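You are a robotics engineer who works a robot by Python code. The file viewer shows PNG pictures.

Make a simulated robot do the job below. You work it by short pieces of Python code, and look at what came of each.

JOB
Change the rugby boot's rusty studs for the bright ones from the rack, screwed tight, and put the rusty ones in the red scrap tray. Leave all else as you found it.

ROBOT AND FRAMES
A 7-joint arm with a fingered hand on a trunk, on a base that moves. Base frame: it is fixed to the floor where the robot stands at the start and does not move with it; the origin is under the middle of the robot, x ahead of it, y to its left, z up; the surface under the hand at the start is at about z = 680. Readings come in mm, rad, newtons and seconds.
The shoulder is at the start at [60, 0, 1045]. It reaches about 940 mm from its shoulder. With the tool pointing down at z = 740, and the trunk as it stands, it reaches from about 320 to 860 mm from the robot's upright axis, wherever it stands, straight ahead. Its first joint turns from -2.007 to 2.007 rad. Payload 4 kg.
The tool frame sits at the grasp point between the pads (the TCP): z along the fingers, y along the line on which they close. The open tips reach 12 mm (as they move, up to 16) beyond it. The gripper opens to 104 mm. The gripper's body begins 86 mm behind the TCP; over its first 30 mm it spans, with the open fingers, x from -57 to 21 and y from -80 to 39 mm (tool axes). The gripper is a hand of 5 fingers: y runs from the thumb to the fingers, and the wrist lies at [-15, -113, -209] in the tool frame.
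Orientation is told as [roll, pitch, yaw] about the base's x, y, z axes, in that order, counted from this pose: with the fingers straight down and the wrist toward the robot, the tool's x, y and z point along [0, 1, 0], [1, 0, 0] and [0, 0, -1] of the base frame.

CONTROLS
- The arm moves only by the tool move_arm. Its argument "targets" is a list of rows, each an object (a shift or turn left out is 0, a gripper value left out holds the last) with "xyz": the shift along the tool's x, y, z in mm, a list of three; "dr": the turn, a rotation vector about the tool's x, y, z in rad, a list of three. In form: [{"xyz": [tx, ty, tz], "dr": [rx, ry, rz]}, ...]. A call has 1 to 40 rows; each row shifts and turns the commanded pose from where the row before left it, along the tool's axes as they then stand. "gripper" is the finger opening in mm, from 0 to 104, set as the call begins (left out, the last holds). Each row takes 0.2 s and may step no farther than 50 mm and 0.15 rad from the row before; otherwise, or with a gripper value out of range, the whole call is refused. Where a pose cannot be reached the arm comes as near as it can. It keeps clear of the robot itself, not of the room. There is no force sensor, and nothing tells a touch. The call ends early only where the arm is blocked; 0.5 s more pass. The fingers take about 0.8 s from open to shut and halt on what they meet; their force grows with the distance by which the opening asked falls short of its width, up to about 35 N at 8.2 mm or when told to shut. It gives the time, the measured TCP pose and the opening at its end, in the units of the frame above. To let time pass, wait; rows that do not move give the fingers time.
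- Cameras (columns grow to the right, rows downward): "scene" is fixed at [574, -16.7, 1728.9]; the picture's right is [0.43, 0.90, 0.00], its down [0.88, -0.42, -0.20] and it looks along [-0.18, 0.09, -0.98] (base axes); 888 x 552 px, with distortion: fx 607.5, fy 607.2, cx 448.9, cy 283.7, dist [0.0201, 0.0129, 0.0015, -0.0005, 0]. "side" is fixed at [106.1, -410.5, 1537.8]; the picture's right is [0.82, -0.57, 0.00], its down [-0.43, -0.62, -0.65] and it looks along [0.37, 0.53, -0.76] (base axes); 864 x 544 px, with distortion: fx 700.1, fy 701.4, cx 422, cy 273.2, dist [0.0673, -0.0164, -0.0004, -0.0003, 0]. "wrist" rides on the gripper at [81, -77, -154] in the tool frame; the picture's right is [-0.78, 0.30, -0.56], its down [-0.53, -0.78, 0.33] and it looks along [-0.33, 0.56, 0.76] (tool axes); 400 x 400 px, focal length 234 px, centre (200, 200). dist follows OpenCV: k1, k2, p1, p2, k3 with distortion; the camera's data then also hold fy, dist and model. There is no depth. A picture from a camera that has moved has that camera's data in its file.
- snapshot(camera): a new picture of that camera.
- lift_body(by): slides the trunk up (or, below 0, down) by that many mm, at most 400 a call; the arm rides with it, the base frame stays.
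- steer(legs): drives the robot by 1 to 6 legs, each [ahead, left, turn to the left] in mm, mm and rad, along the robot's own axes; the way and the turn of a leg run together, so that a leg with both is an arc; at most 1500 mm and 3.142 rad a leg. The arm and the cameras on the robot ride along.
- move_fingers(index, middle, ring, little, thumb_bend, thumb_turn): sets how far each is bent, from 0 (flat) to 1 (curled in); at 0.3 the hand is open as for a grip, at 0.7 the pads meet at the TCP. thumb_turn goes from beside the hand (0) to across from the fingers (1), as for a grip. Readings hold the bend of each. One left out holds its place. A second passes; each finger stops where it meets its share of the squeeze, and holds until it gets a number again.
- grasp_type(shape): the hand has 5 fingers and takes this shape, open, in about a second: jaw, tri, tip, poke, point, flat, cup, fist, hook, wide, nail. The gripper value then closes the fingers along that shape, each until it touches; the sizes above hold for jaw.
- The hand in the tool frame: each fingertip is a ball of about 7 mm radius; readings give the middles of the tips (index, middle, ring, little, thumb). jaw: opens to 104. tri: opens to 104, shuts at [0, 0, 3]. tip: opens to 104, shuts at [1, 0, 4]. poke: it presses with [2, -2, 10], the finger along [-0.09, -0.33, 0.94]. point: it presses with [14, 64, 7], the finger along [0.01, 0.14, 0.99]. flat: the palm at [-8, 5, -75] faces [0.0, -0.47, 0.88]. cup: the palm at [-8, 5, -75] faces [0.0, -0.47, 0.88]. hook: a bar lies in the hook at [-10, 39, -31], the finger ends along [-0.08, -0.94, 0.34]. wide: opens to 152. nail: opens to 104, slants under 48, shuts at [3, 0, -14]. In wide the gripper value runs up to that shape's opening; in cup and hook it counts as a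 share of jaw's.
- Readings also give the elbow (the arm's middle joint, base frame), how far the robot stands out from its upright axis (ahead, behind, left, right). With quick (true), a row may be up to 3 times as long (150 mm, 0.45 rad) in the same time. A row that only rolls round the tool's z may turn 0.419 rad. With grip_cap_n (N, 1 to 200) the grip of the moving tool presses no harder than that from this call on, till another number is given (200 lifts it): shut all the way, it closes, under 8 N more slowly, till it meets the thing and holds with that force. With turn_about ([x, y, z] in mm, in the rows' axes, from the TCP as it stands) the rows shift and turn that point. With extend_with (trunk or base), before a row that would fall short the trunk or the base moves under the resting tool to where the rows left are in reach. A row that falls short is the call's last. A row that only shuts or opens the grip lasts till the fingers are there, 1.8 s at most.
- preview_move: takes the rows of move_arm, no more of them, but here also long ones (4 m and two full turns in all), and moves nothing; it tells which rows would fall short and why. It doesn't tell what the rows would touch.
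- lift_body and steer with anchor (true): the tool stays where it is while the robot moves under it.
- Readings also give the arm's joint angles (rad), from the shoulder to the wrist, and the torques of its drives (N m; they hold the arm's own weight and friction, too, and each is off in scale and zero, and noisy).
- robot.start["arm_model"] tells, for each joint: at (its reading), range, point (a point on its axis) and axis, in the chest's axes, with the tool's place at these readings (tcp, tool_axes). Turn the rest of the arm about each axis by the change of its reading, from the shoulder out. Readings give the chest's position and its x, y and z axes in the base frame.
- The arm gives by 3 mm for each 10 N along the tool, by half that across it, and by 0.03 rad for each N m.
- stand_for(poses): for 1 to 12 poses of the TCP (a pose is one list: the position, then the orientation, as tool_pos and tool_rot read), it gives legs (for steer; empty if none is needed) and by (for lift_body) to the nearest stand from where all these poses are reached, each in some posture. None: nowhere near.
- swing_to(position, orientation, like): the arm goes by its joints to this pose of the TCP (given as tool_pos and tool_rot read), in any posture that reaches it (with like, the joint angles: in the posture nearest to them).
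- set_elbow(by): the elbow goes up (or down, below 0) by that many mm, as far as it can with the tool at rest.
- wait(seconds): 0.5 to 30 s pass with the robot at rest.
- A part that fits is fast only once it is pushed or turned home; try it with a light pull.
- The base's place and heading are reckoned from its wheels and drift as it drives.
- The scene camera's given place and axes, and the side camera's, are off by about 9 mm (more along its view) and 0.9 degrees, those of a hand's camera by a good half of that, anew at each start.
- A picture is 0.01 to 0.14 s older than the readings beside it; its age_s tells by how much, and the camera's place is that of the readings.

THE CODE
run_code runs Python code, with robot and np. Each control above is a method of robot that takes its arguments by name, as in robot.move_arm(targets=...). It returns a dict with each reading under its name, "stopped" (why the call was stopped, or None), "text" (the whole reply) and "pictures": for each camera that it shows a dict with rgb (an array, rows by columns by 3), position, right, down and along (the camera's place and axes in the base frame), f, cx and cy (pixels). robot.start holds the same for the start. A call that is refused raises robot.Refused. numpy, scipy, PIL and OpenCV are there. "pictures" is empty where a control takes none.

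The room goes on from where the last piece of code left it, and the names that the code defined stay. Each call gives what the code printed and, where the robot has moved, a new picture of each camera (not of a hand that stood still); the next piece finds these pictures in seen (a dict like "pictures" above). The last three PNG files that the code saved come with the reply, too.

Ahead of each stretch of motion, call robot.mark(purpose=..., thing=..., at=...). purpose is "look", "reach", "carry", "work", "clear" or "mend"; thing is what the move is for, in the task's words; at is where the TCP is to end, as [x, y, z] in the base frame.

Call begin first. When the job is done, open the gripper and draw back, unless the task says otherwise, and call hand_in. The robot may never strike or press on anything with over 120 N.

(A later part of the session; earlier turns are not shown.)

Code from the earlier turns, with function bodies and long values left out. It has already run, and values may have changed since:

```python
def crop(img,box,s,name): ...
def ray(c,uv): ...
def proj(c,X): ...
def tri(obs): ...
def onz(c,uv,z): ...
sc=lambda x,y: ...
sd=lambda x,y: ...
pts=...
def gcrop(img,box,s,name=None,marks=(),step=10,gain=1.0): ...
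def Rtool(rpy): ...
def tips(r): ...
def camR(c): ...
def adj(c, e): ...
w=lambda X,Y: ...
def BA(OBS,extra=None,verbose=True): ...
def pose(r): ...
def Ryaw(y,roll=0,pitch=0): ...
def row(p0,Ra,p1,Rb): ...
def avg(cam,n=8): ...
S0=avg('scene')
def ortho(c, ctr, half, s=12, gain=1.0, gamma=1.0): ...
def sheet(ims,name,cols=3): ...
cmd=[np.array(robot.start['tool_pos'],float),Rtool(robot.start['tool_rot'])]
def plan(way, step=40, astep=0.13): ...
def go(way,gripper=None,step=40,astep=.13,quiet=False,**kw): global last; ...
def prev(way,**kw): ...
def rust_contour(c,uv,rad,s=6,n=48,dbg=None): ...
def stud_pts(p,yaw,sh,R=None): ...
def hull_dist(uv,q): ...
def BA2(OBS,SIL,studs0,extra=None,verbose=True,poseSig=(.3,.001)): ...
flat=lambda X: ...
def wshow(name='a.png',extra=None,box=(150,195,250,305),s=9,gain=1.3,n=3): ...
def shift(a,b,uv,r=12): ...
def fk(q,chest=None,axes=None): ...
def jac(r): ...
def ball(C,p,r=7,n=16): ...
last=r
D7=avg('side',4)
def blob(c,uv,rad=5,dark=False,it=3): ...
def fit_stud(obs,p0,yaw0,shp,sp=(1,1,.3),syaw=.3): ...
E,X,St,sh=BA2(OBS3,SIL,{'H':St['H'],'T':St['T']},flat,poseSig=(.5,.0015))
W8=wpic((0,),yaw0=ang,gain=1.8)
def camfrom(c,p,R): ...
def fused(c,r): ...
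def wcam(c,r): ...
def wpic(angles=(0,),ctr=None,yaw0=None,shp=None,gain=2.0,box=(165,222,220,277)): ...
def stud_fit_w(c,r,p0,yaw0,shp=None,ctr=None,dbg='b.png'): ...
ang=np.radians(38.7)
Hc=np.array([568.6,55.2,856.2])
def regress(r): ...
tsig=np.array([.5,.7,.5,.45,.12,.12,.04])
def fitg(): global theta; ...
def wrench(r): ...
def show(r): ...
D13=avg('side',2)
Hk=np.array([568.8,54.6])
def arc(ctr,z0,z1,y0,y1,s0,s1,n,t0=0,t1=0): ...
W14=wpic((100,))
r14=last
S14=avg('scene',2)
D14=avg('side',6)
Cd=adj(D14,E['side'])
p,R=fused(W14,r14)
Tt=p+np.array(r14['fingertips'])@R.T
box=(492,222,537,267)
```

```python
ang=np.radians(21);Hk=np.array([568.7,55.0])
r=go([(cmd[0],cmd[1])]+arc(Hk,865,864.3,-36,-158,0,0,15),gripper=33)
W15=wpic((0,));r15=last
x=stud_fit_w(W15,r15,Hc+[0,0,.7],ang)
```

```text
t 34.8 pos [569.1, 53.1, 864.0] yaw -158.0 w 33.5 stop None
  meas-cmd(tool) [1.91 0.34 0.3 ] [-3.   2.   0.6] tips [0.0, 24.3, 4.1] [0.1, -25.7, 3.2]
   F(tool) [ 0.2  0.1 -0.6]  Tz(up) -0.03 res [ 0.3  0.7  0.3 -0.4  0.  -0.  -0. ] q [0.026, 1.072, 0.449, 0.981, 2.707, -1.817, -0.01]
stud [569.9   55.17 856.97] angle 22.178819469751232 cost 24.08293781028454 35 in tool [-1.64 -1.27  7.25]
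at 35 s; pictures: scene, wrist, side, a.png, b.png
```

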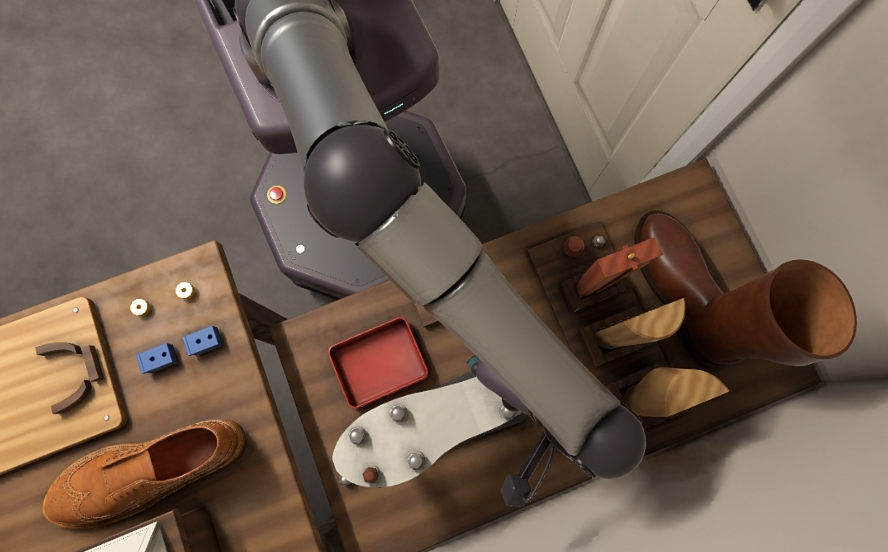

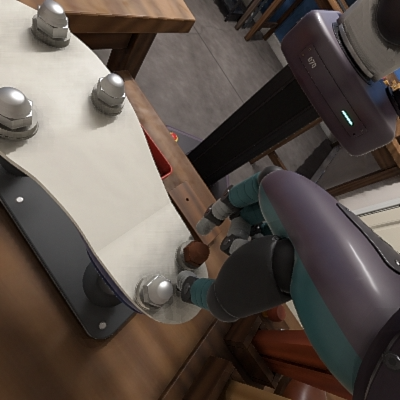

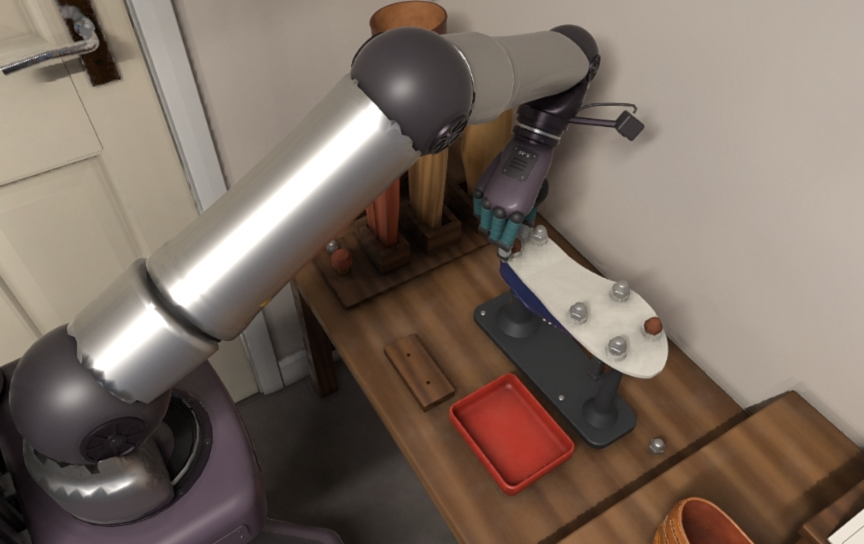

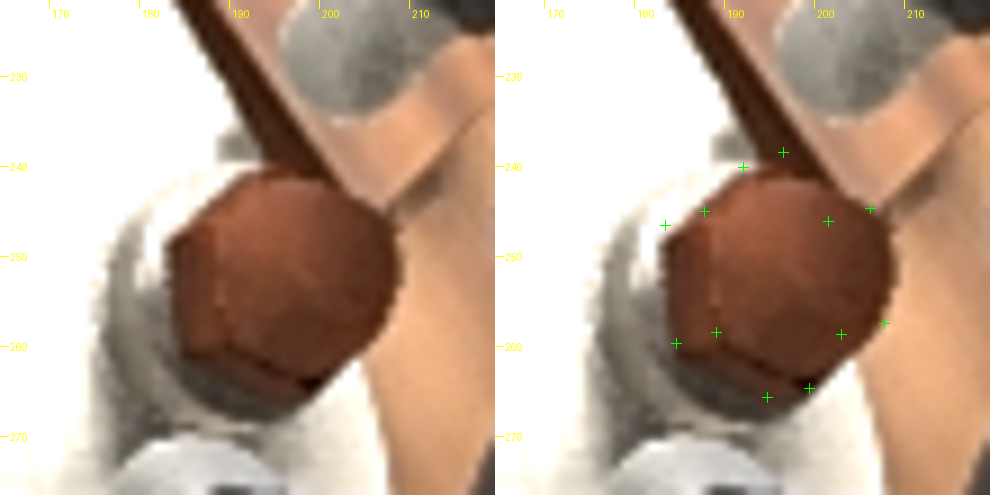

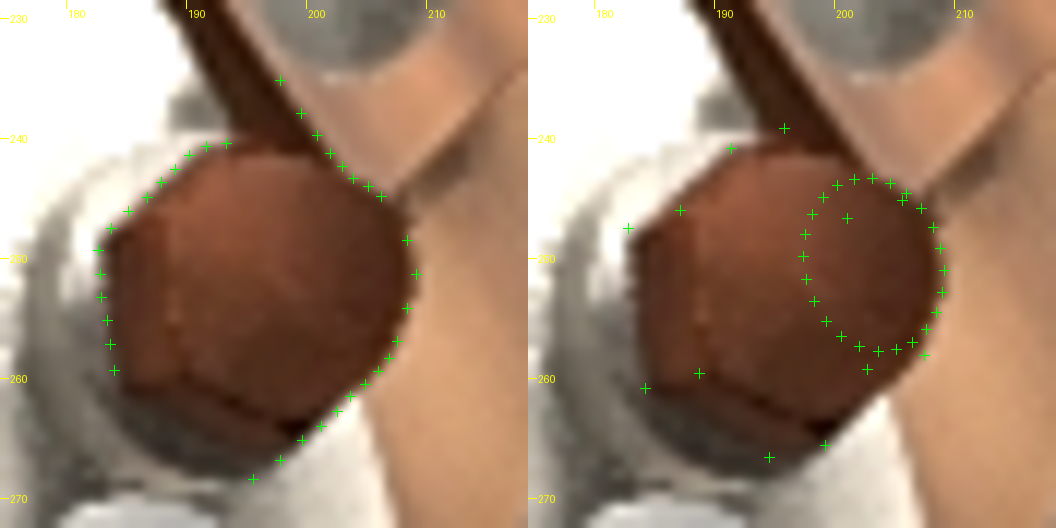

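```python
Hk=np.array([568.9,55.0])
r=go(arc(Hk,864.3,864.3,-158,-158,0,-1,1),gripper=0,grip_cap_n=14)
r=go(arc(Hk,864.5,866.5,-158,-36,-1.5,-3,16,0,1))
W16=wpic((120,),ctr=Hc+[0,0,1.5]);r16=last
D16=avg('side',4);box=(492,222,537,267)
sheet([gcrop(D14['rgb'],box,12,None,gain=1.2),gcrop(D16['rgb'],box,12,None,gain=1.2)],'b.png')
```

```text
t 36.4 pos [569.4, 54.3, 864.0] yaw -157.8 w 11.5 stop None
  meas-cmd(tool) [ 1.84 -0.2   0.3 ] [-1.1  2.8  2.6] tips [1.6, 13.6, 4.3] [0.3, -15.8, 3.2]
   F(tool) [ 0.8 -0.5  0.2]  Tz(up) -0.01 res [-0.2  0.4 -0.1 -0.2 -0.  -0.   0. ] q [0.026, 1.072, 0.449, 0.981, 2.709, -1.817, -0.01]
t 40.3 pos [568.5, 50.3, 864.3] yaw -35.9 w 10.3 stop None
  meas-cmd(tool) [-1.04  1.45  2.19] [2.3 3.2 1.3] tips [2.8, 12.2, 5.2] [1.2, -15.0, 3.2]
   F(tool) [-2.5  0.2 -1. ]  Tz(up) 0.03 res [ 0.3 -0.6 -0.1  0.5 -0.   0.1  0. ] q [0.216, 0.656, 0.6, 1.855, 1.723, -0.813, -1.203]
side diff 0.8398607706971678
at 40 s; pictures: scene, wrist, side, a.png, b.png
```

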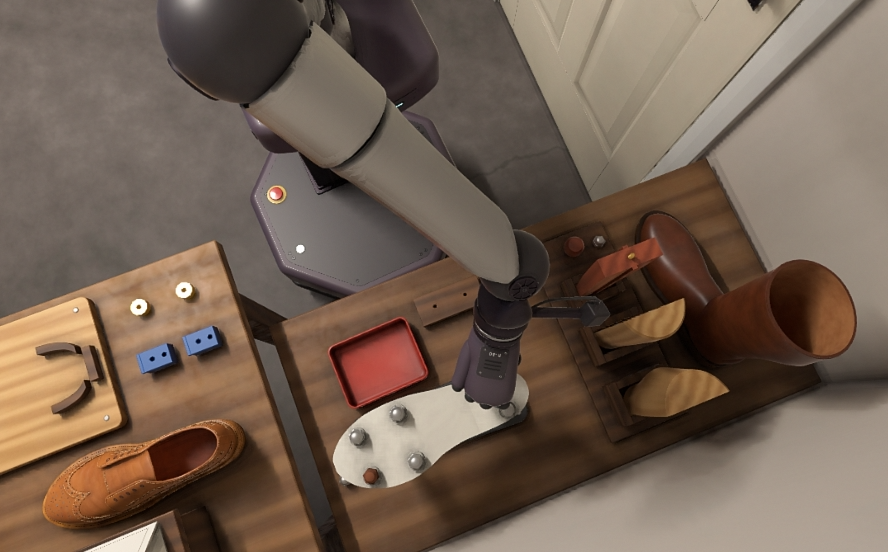

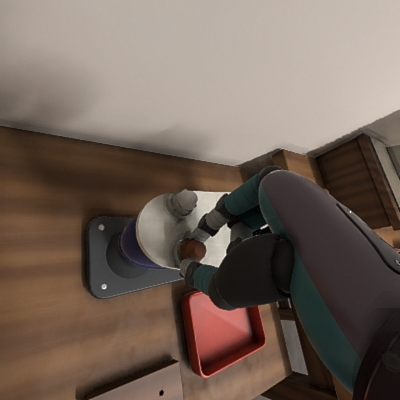

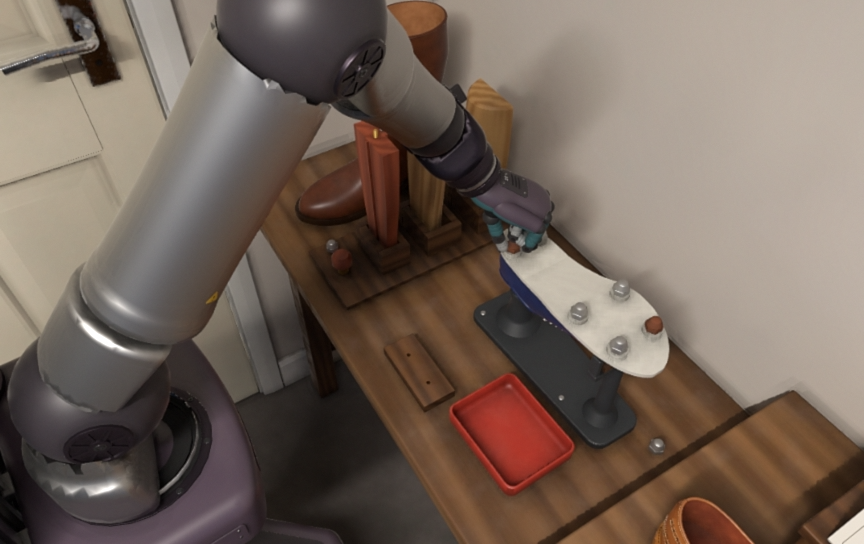

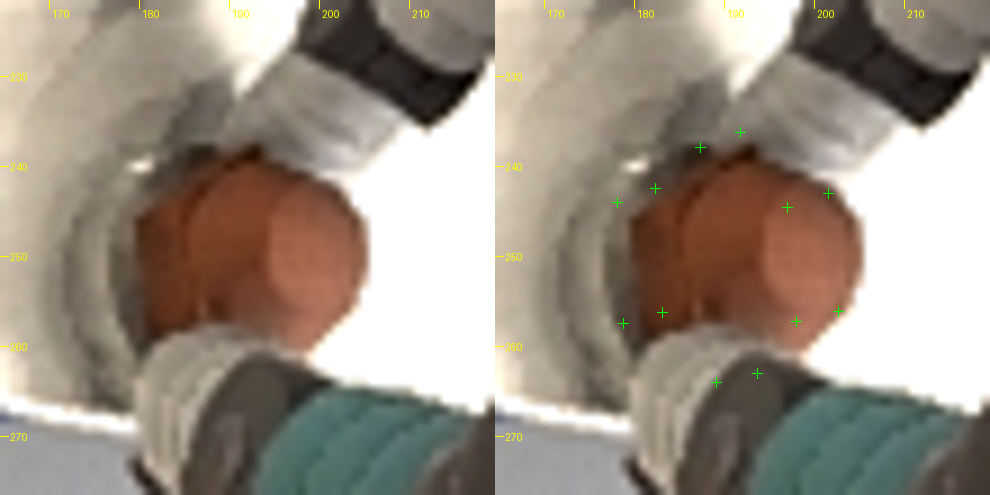

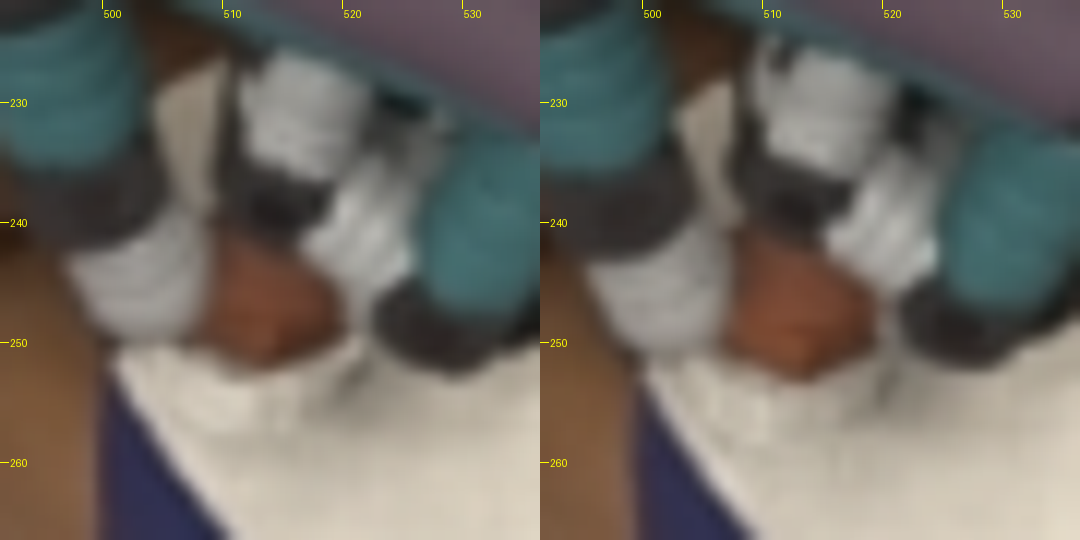

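```python
def boot_shift(pr=True):
    s=robot.snapshot(camera='scene')['pictures']['scene']
    o=[shift(S0,s,pts[k][0]) for k in('b2','b1','b3')]
    if pr: print('boot px',[None if a is None else a[0] for a in o])
    return o
Hk=np.array([568.9,54.8])
r=go([(cmd[0],cmd[1])]+arc(Hk,865,864.5,-36,-157,0,-.5,15),gripper=33,quiet=True)
r=go([(cmd[0],cmd[1])],gripper=0,grip_cap_n=14)
r=go(arc(Hk,864.5,867.5,-157,-36,-.5,-1.5,15,0,0))
boot_shift()
W17=wpic((120,),ctr=Hc+[0,0,1.5]);r17=last
D17=avg('side',4);box=(492,222,537,267)
sheet([gcrop(D16['rgb'],box,12,None,gain=1.2),gcrop(D17['rgb'],box,12,None,gain=1.2)],'b.png')
```

```text
t 46.1 pos [570.7, 54.0, 864.4] yaw -157.2 w 13.9 stop None
  meas-cmd(tool) [ 1.94 -1.35  0.1 ] [-1.2  2.8 -2.8] tips [-0.1, 12.6, 4.0] [0.0, -14.8, 3.3]
   F(tool) [ 0.  -1.3 -1.1]  Tz(up) 0.05 res [-0.2  0.3 -0.1 -0.2 -0.  -0.   0. ] q [0.035, 1.077, 0.473, 0.984, 2.684, -1.815, -0.009]
t 49.7 pos [567.7, 53.7, 865.5] yaw -35.6 w 12.2 stop None
  meas-cmd(tool) [-0.08 -0.32  2.  ] [-1.7  6.2  7.3] tips [-0.1, 12.6, 4.0] [2.5, -13.5, 2.8]
   F(tool) [-4.9 -2.7 -8. ]  Tz(up) 0.13 res [ 0.4 -0.5 -0.   0.3 -0.   0.1  0. ] q [0.216, 0.654, 0.606, 1.854, 1.724, -0.82, -1.211]
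boot px [array([0.26, 0.47], dtype=float32), array([0.12, 0.22], dtype=float32), array([0.51, 0.1 ], dtype=float32)]
side diff 0.8400132477759622
at 50 s; pictures: scene, wrist, side, a.png, b.png
```

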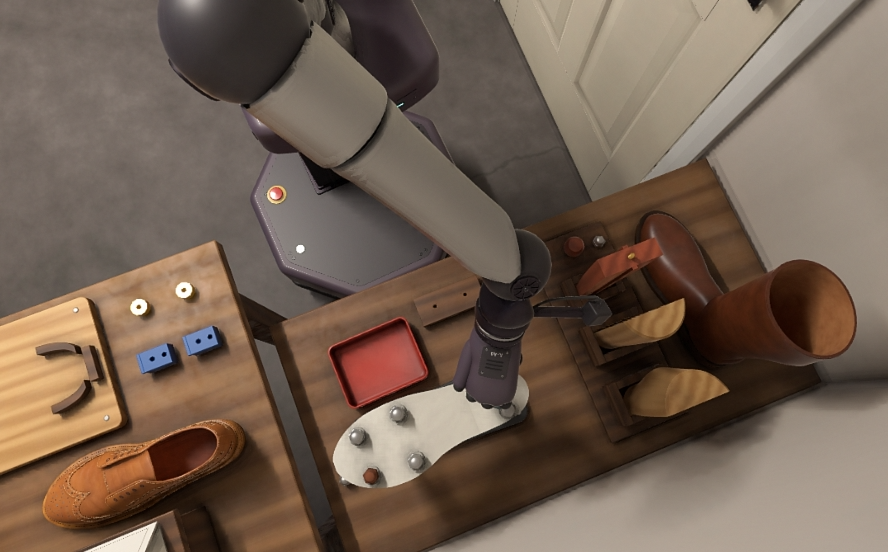

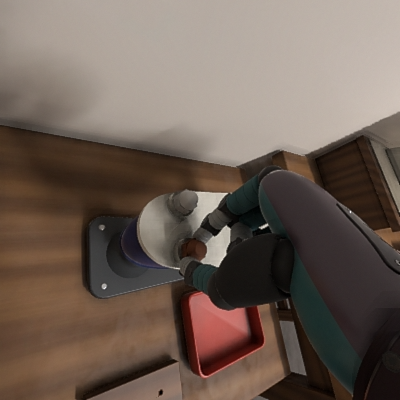

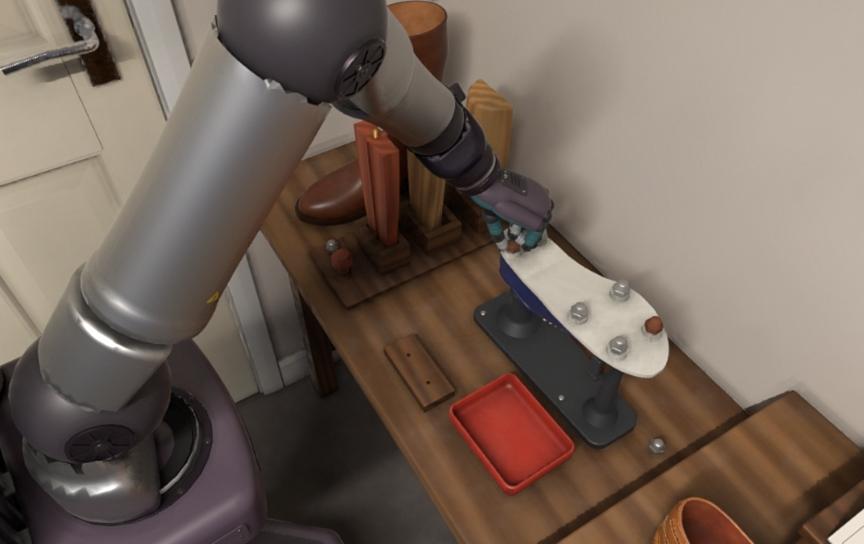

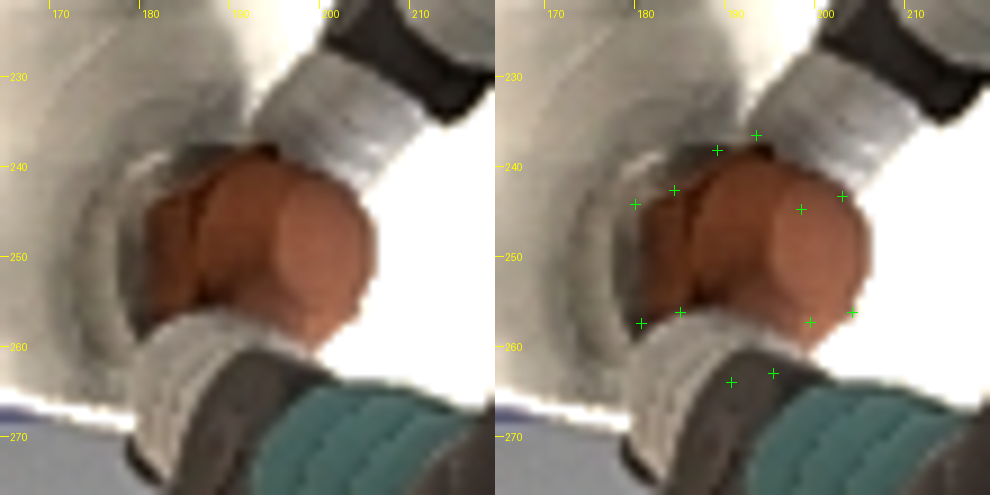

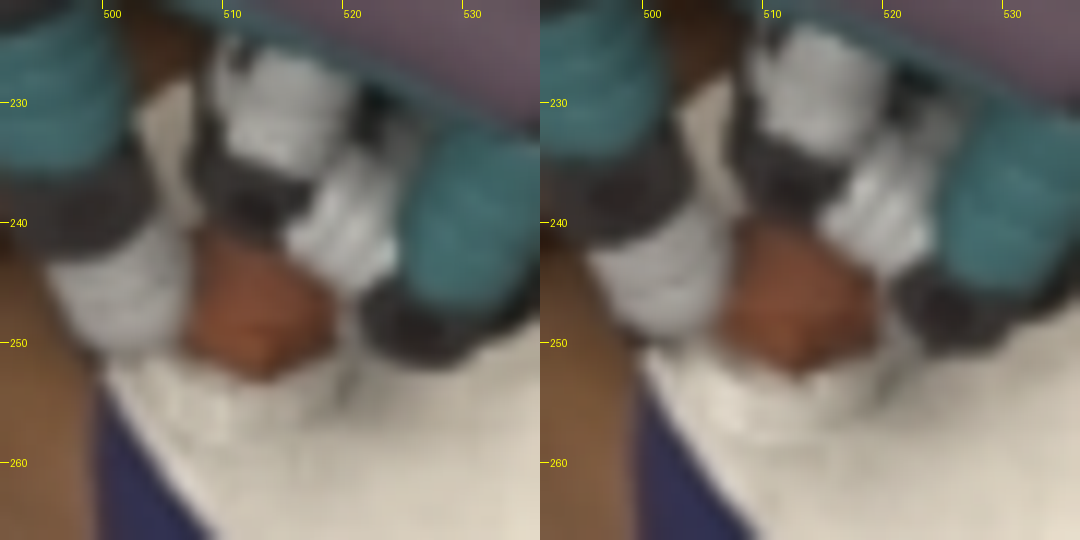

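```python
def unscrew(ctr,z,y0,y1,rise=3.0,back=True):
    if back:
        yn=np.degrees(last['tool_rot'][2])
        go([(cmd[0],cmd[1])]+arc(ctr,z+.5,z,yn,y0,0,-.5,int(np.ceil(abs(yn-y0)/8.3))),gripper=33,quiet=True)
    go([(cmd[0],cmd[1])],gripper=0,grip_cap_n=14,quiet=True)
    return go(arc(ctr,z,z+rise,y0,y1,-.5,-1.2,int(np.ceil(abs(y1-y0)/8.3))))
r=unscrew(Hk,864.8,-159,-36)
boot_shift()
W18=wpic((120,),ctr=Hc+[0,0,2]);r18=last
D18=avg('side',4)
sheet([gcrop(D17['rgb'],box,12,None,gain=1.2),gcrop(D18['rgb'],box,12,None,gain=1.2)],'b.png')
```

```text
t 59.3 pos [568.9, 52.2, 866.7] yaw -36.1 w 13.3 stop None
  meas-cmd(tool) [-0.89  1.54  1.1 ] [-2.7  8.2 -1.7] tips [1.7, 11.8, 4.1] [2.3, -15.0, 2.1]
   F(tool) [-4.6 -3.4 -8.5]  Tz(up) 0.14 res [ 0.3 -0.4 -0.1  0.2 -0.   0.1 -0. ] q [0.251, 0.672, 0.653, 1.847, 1.71, -0.852, -1.21]
boot px [array([0.18, 0.19], dtype=float32), array([ 0.07, -0.11], dtype=float32), array([ 0.28, -0.19], dtype=float32)]
side diff 0.8392430612291213
at 59 s; pictures: scene, wrist, side, a.png, b.png
```

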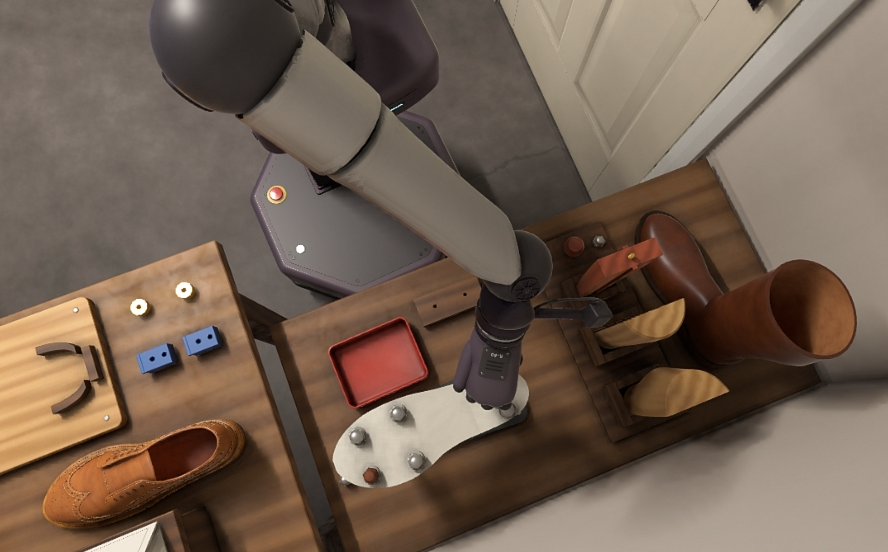

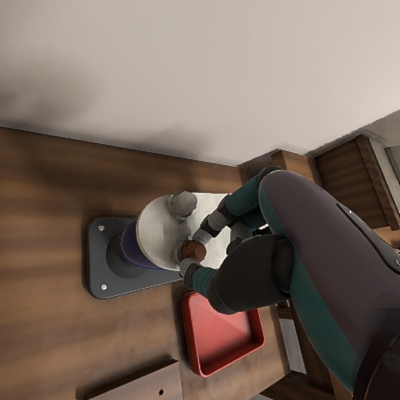

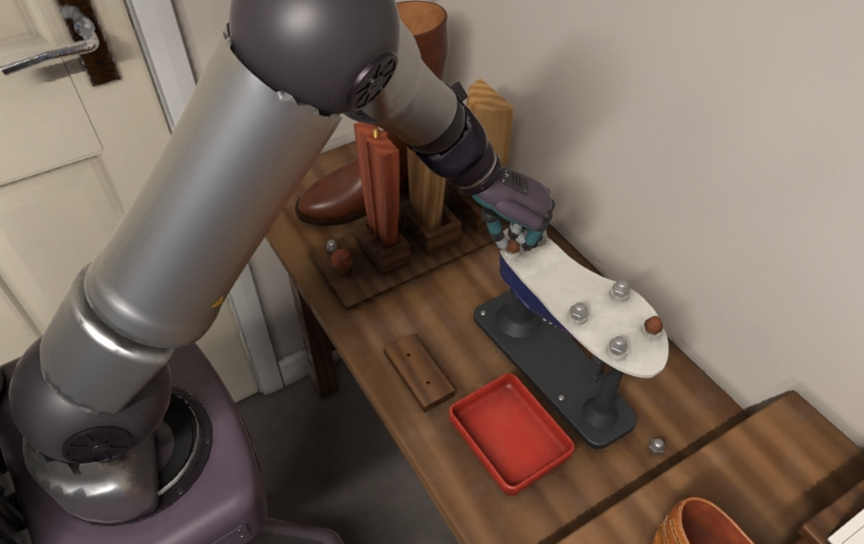

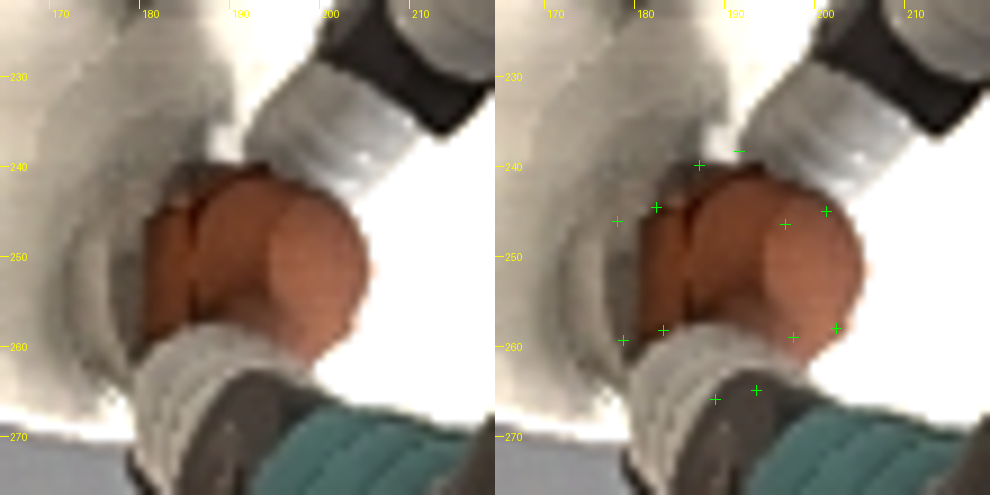

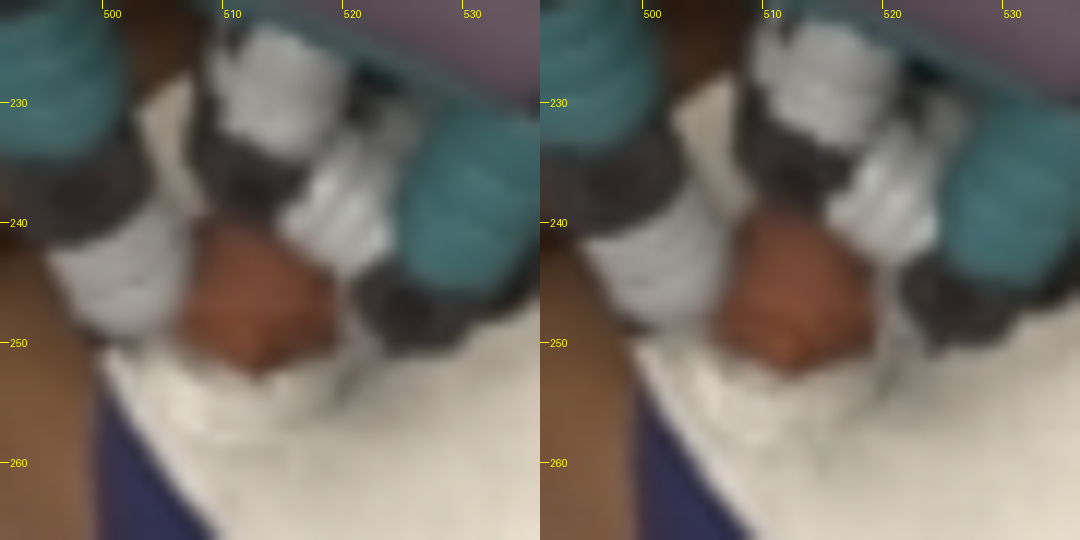

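```python
r=unscrew(Hk,865.3,-161,-36)
boot_shift()
W19=wpic((120,),ctr=Hc+[0,0,2.5]);r19=last
D19=avg('side',4)
sheet([gcrop(D18['rgb'],box,12,None,gain=1.2),gcrop(D19['rgb'],box,12,None,gain=1.2)],'b.png')
```

```text
t 69.6 pos [568.5, 52.5, 868.1] yaw -35.7 w 10.1 stop None
  meas-cmd(tool) [-0.9   1.02  0.2 ] [-1.6  1.2  5.3] tips [1.3, 12.8, 4.3] [1.9, -14.6, 3.4]
   F(tool) [-4.6 -0.5 -7.2]  Tz(up) 0.03 res [ 0.1  0.3  0.2 -0.4  0.1 -0.  -0. ] q [0.243, 0.663, 0.641, 1.847, 1.716, -0.84, -1.213]
boot px [array([0.15, 0.54], dtype=float32), array([-0.  ,  0.35], dtype=float32), array([0.27, 0.23], dtype=float32)]
side diff 0.8399451649872912
at 70 s; pictures: scene, wrist, side, a.png, b.png
```

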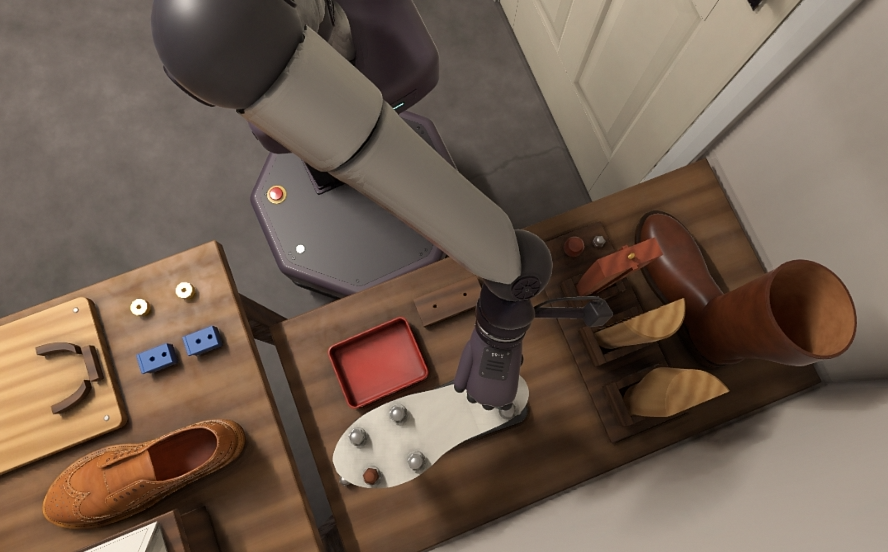

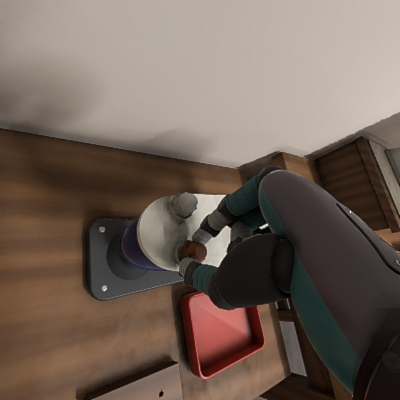

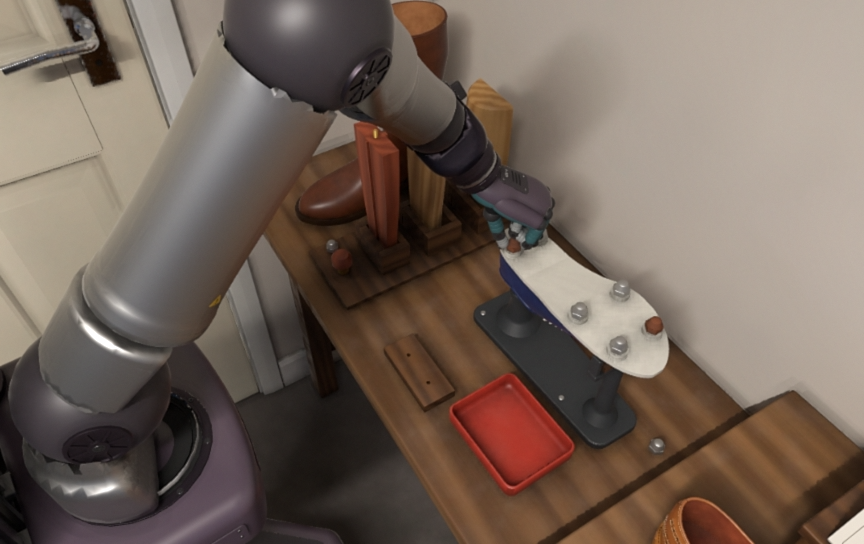

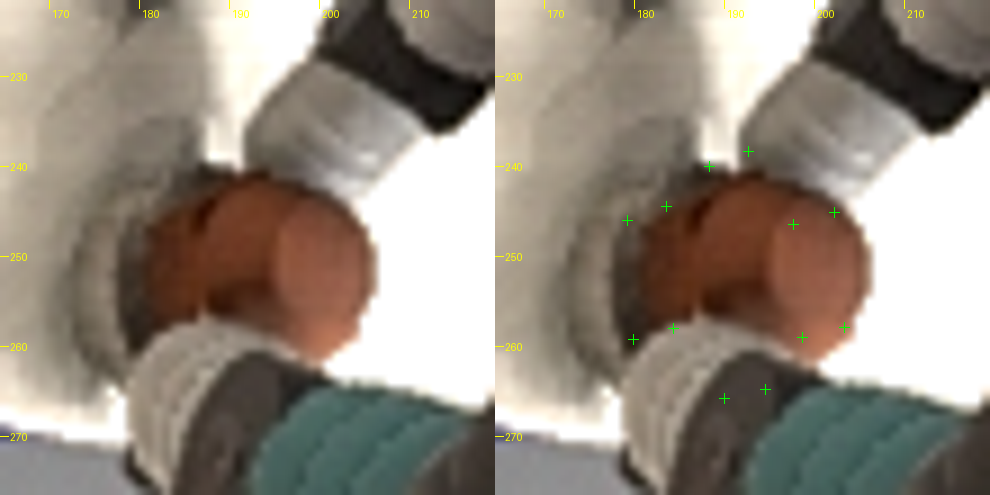

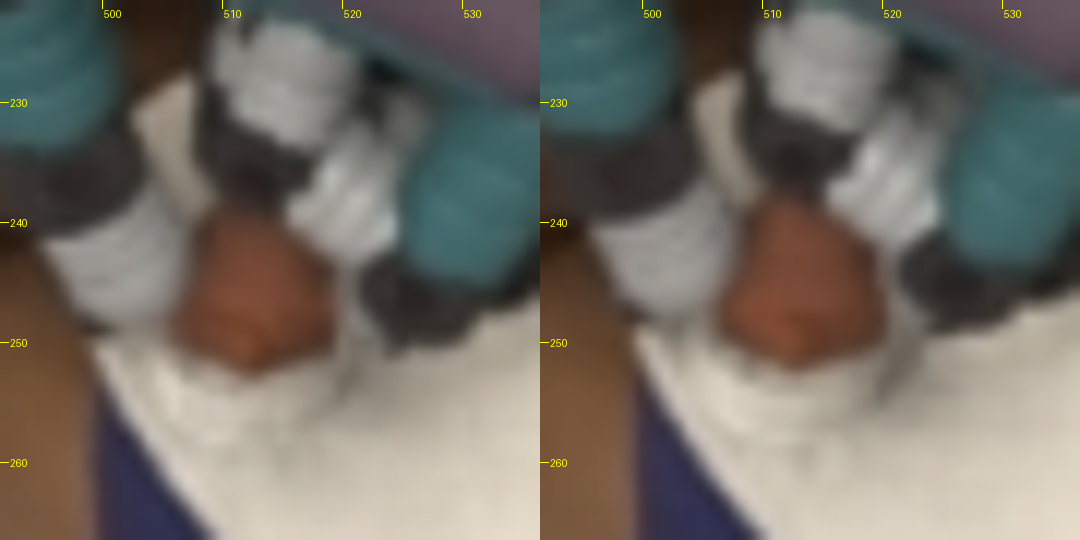

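```python
def wr(r):
    d=np.array(r['joint torques'])-regress(r)@theta;J=jac(r).T
    pr=np.array([50,50,50,.15,.15,.3])
    w=np.linalg.lstsq(np.vstack([J/tsig[:,None],np.diag(1/pr)]),np.r_[d/tsig,np.zeros(6)],rcond=None)[0]
    return pose(r)[1].T@w[:3],w[5]
ims=[];nH=5
for i in range(2):
    r=unscrew(Hk,865.3,-161,-36);nH+=1
    c=robot.snapshot(camera='wrist')['pictures']['wrist'];ims.append(gcrop(c['rgb'],(165,222,220,277),9,None,gain=2))
    if wr(r)[0][2]>-3.5 or r['gripper_width']<8: break
sheet(ims,'a.png');print(nH);boot_shift()
D20=avg('side',4)
sheet([gcrop(D19['rgb'],box,12,None,gain=1.2),gcrop(D20['rgb'],box,12,None,gain=1.2)],'b.png')
```

```text
t 80.0 pos [569.6, 53.8, 868.1] yaw -35.6 w 13.1 stop None
  meas-cmd(tool) [0.8  1.16 0.19] [-1.5  4.8  6.3] tips [1.2, 12.4, 4.1] [1.1, -13.2, 3.1]
   F(tool) [-5.2  4.  -3.8]  Tz(up) 0.07 res [ 0.7  0.1  0.4 -0.4  0.1  0.  -0. ] q [0.243, 0.665, 0.639, 1.845, 1.717, -0.838, -1.218]
t 90.6 pos [569.3, 53.6, 869.3] yaw -36.0 w 15.6 stop None
  meas-cmd(tool) [ 0.46  1.02 -1.01] [-3.5  8.7 -0.7] tips [1.7, 13.9, 3.5] [2.1, -14.7, 2.6]
   F(tool) [-5.   4.5 -5.7]  Tz(up) 0.12 res [ 0.7 -0.5  0.2  0.3 -0.   0.1 -0. ] q [0.251, 0.672, 0.654, 1.838, 1.721, -0.855, -1.223]
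7
boot px [array([0.01, 0.49], dtype=float32), array([0.17, 0.63], dtype=float32), array([0.07, 0.77], dtype=float32)]
side diff 0.8389771128358751
at 91 s; pictures: scene, wrist, side, a.png, b.png
```

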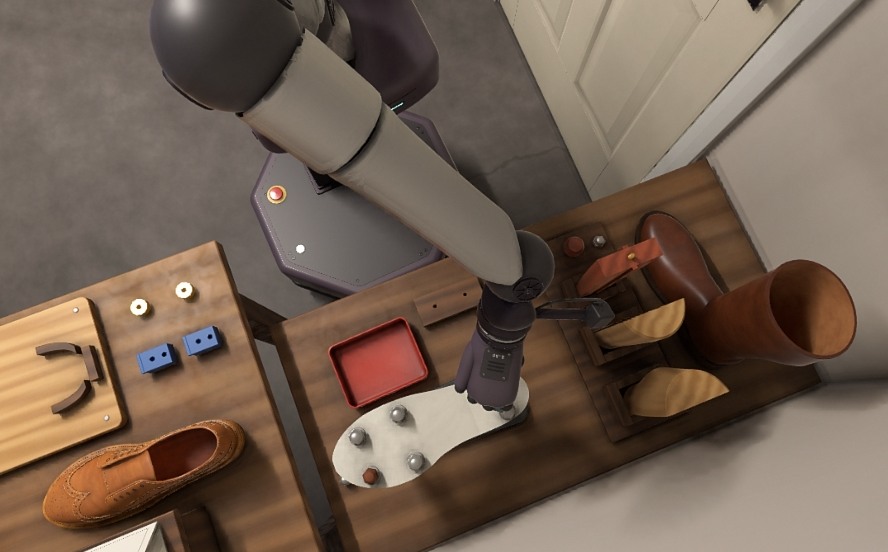

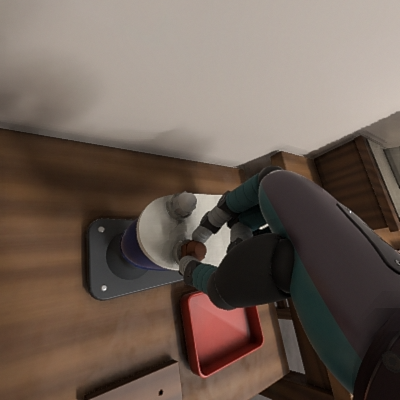

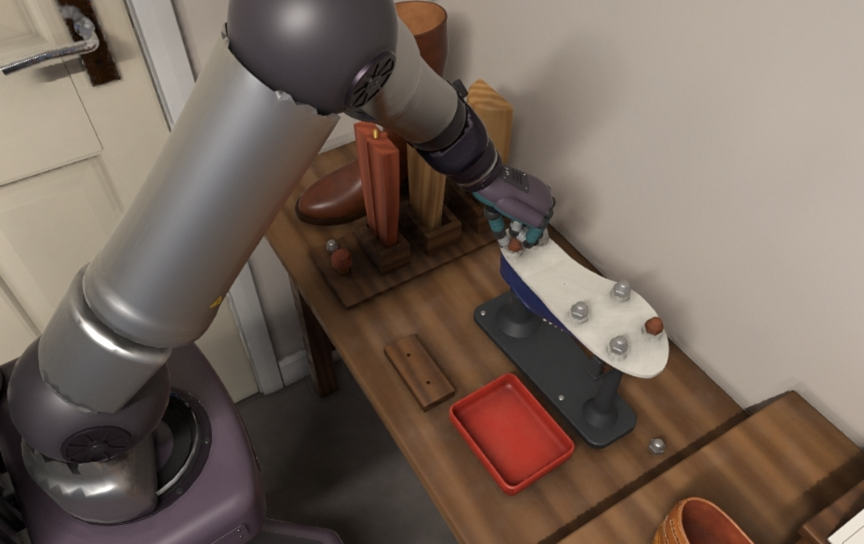

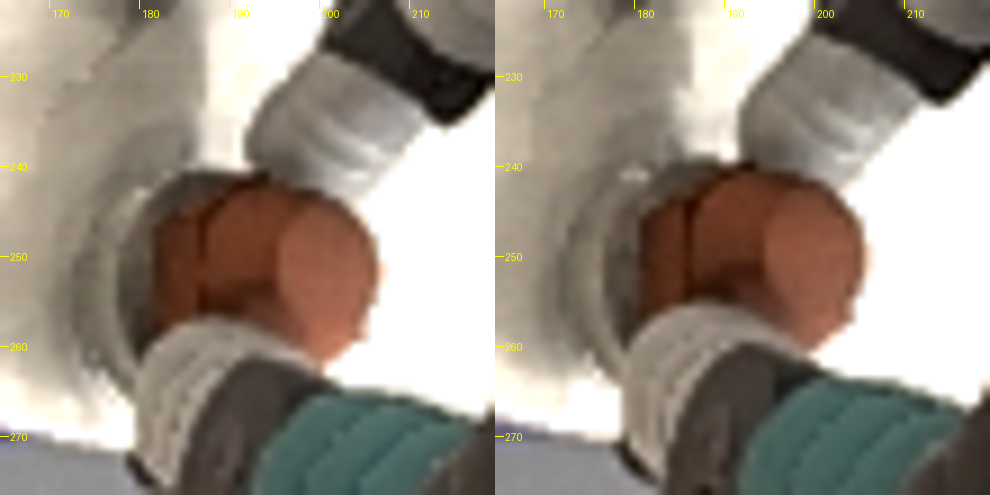

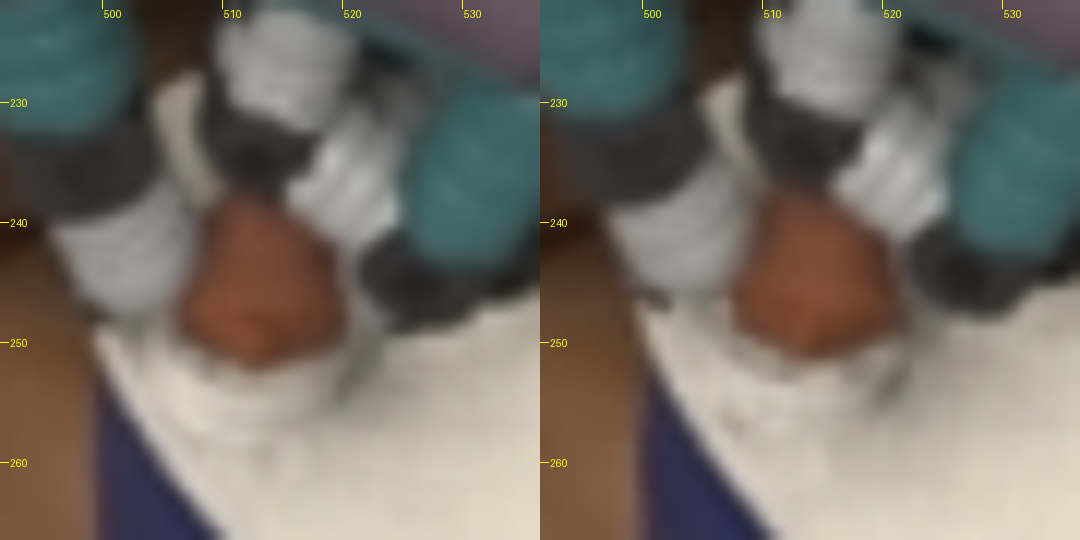

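```python
W20=dict(robot.snapshot(camera='wrist')['pictures']['wrist'])
r=go([(cmd[0]+[0,0,3],cmd[1])])
W21=dict(robot.snapshot(camera='wrist')['pictures']['wrist'])
sheet([gcrop(c['rgb'],(165,222,220,277),9,None,gain=2) for c in(W20,W21)],'a.png')
boot_shift();D21=avg('side',4)
sheet([gcrop(D20['rgb'],box,12,None,gain=1.2),gcrop(D21['rgb'],box,12,None,gain=1.2)],'b.png')
```

```text
t 91.4 pos [571.5, 54.4, 873.3] yaw -35.9 w 14.9 stop None
  meas-cmd(tool) [ 2.39  2.34 -2.02] [-4.5  5.7  1.3] tips [2.2, 12.0, 2.4] [2.7, -11.8, 2.8]
   F(tool) [-4.5  4.8 -3.7]  Tz(up) 0.06 res [ 0.3 -0.1 -0.  -0.4  0.1  0.  -0. ] q [0.255, 0.665, 0.66, 1.834, 1.731, -0.859, -1.237]
boot px [array([-0.09,  0.47], dtype=float32), array([0.19, 0.63], dtype=float32), array([0.07, 0.78], dtype=float32)]
side diff 0.8402572111020334
at 91 s; pictures: scene, wrist, side, a.png, b.png
```

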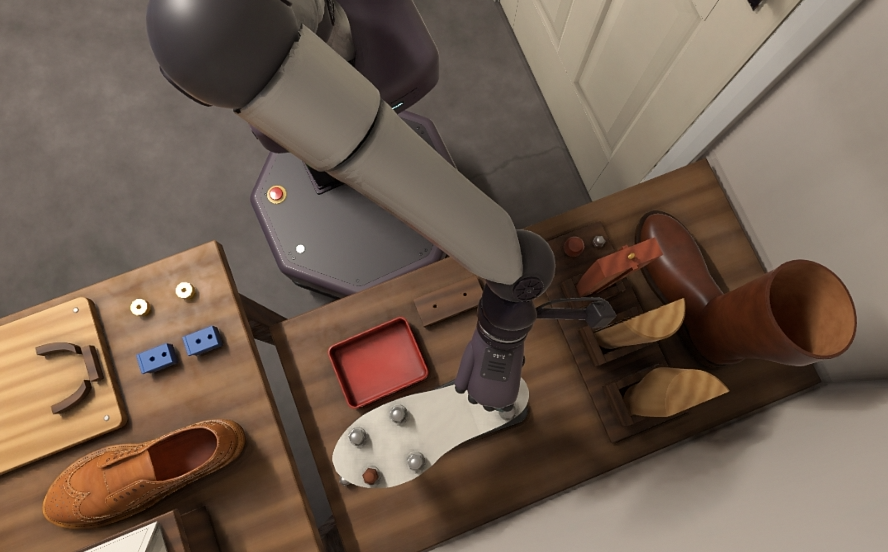

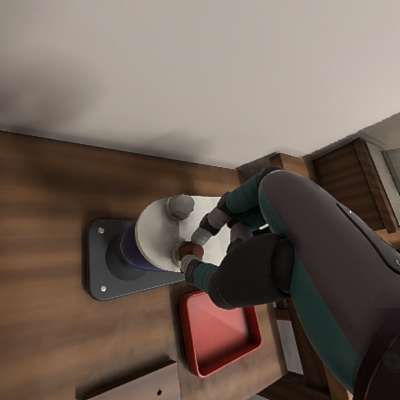

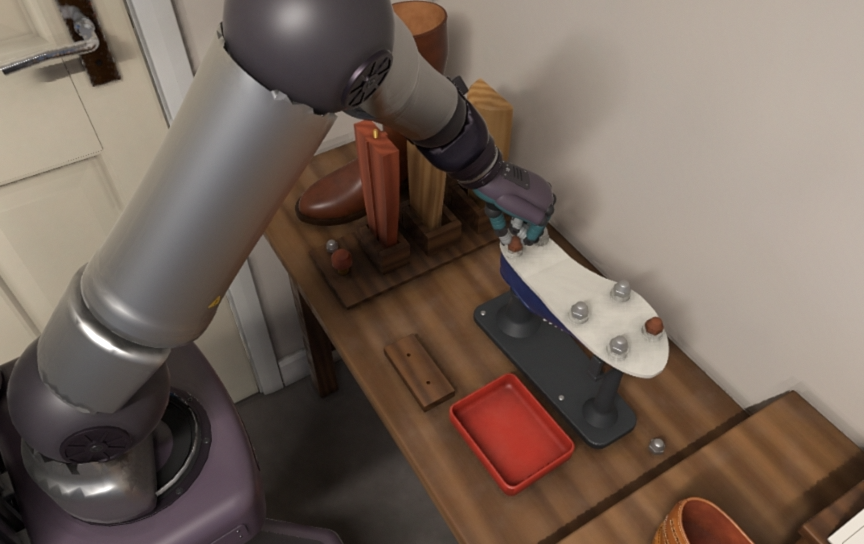

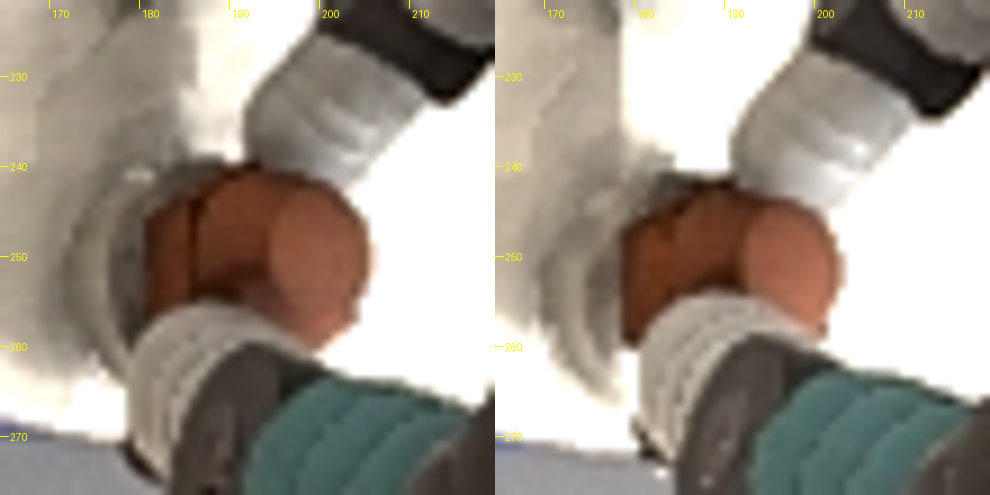

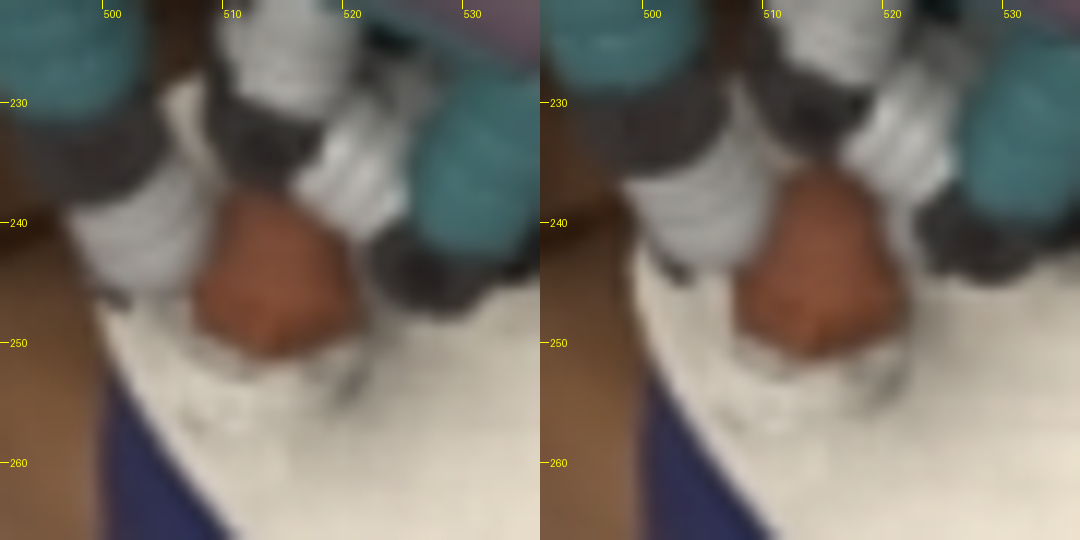

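```python
def wq(): 
    c=robot.snapshot(camera='wrist')['pictures']['wrist'];return gcrop(c['rgb'],(165,222,220,277),9,None,gain=1.8)
Hk=np.array([569.2,54.8])
go([(cmd[0],cmd[1])]+arc(Hk,869,865.6,-36,-163,0,-.5,15),gripper=33)
W22=dict(robot.snapshot(camera='wrist')['pictures']['wrist']);r22=last
x=stud_fit_w(W22,r22,Hc+[0,0,2],ang)
sheet([gcrop(c['rgb'],(165,222,220,277),12,None,gain=1.6) for c in(W8,W15,W22)],'a.png')
```

```text
t 96.0 pos [573.2, 52.5, 868.6] yaw -163.2 w 33.1 stop None
  meas-cmd(tool) [ 3.86 -3.17 -3.  ] [ 1.5 -1.6 -3.1] tips [0.3, 23.4, 4.4] [0.5, -25.1, 2.9]
   F(tool) [ 0.2 -0.4 -0.3]  Tz(up) -0.10 res [ 0.3  0.6  0.4 -0.3  0.  -0.  -0. ] q [0.056, 1.089, 0.485, 0.946, 2.724, -1.84, 0.066]
stud [570.27  54.77 858.29] angle 20.129721005362686 cost 31.9063013928243 26 in tool [-3.3   2.22 10.24]
at 96 s; pictures: scene, wrist, side, b.png, a.png
```

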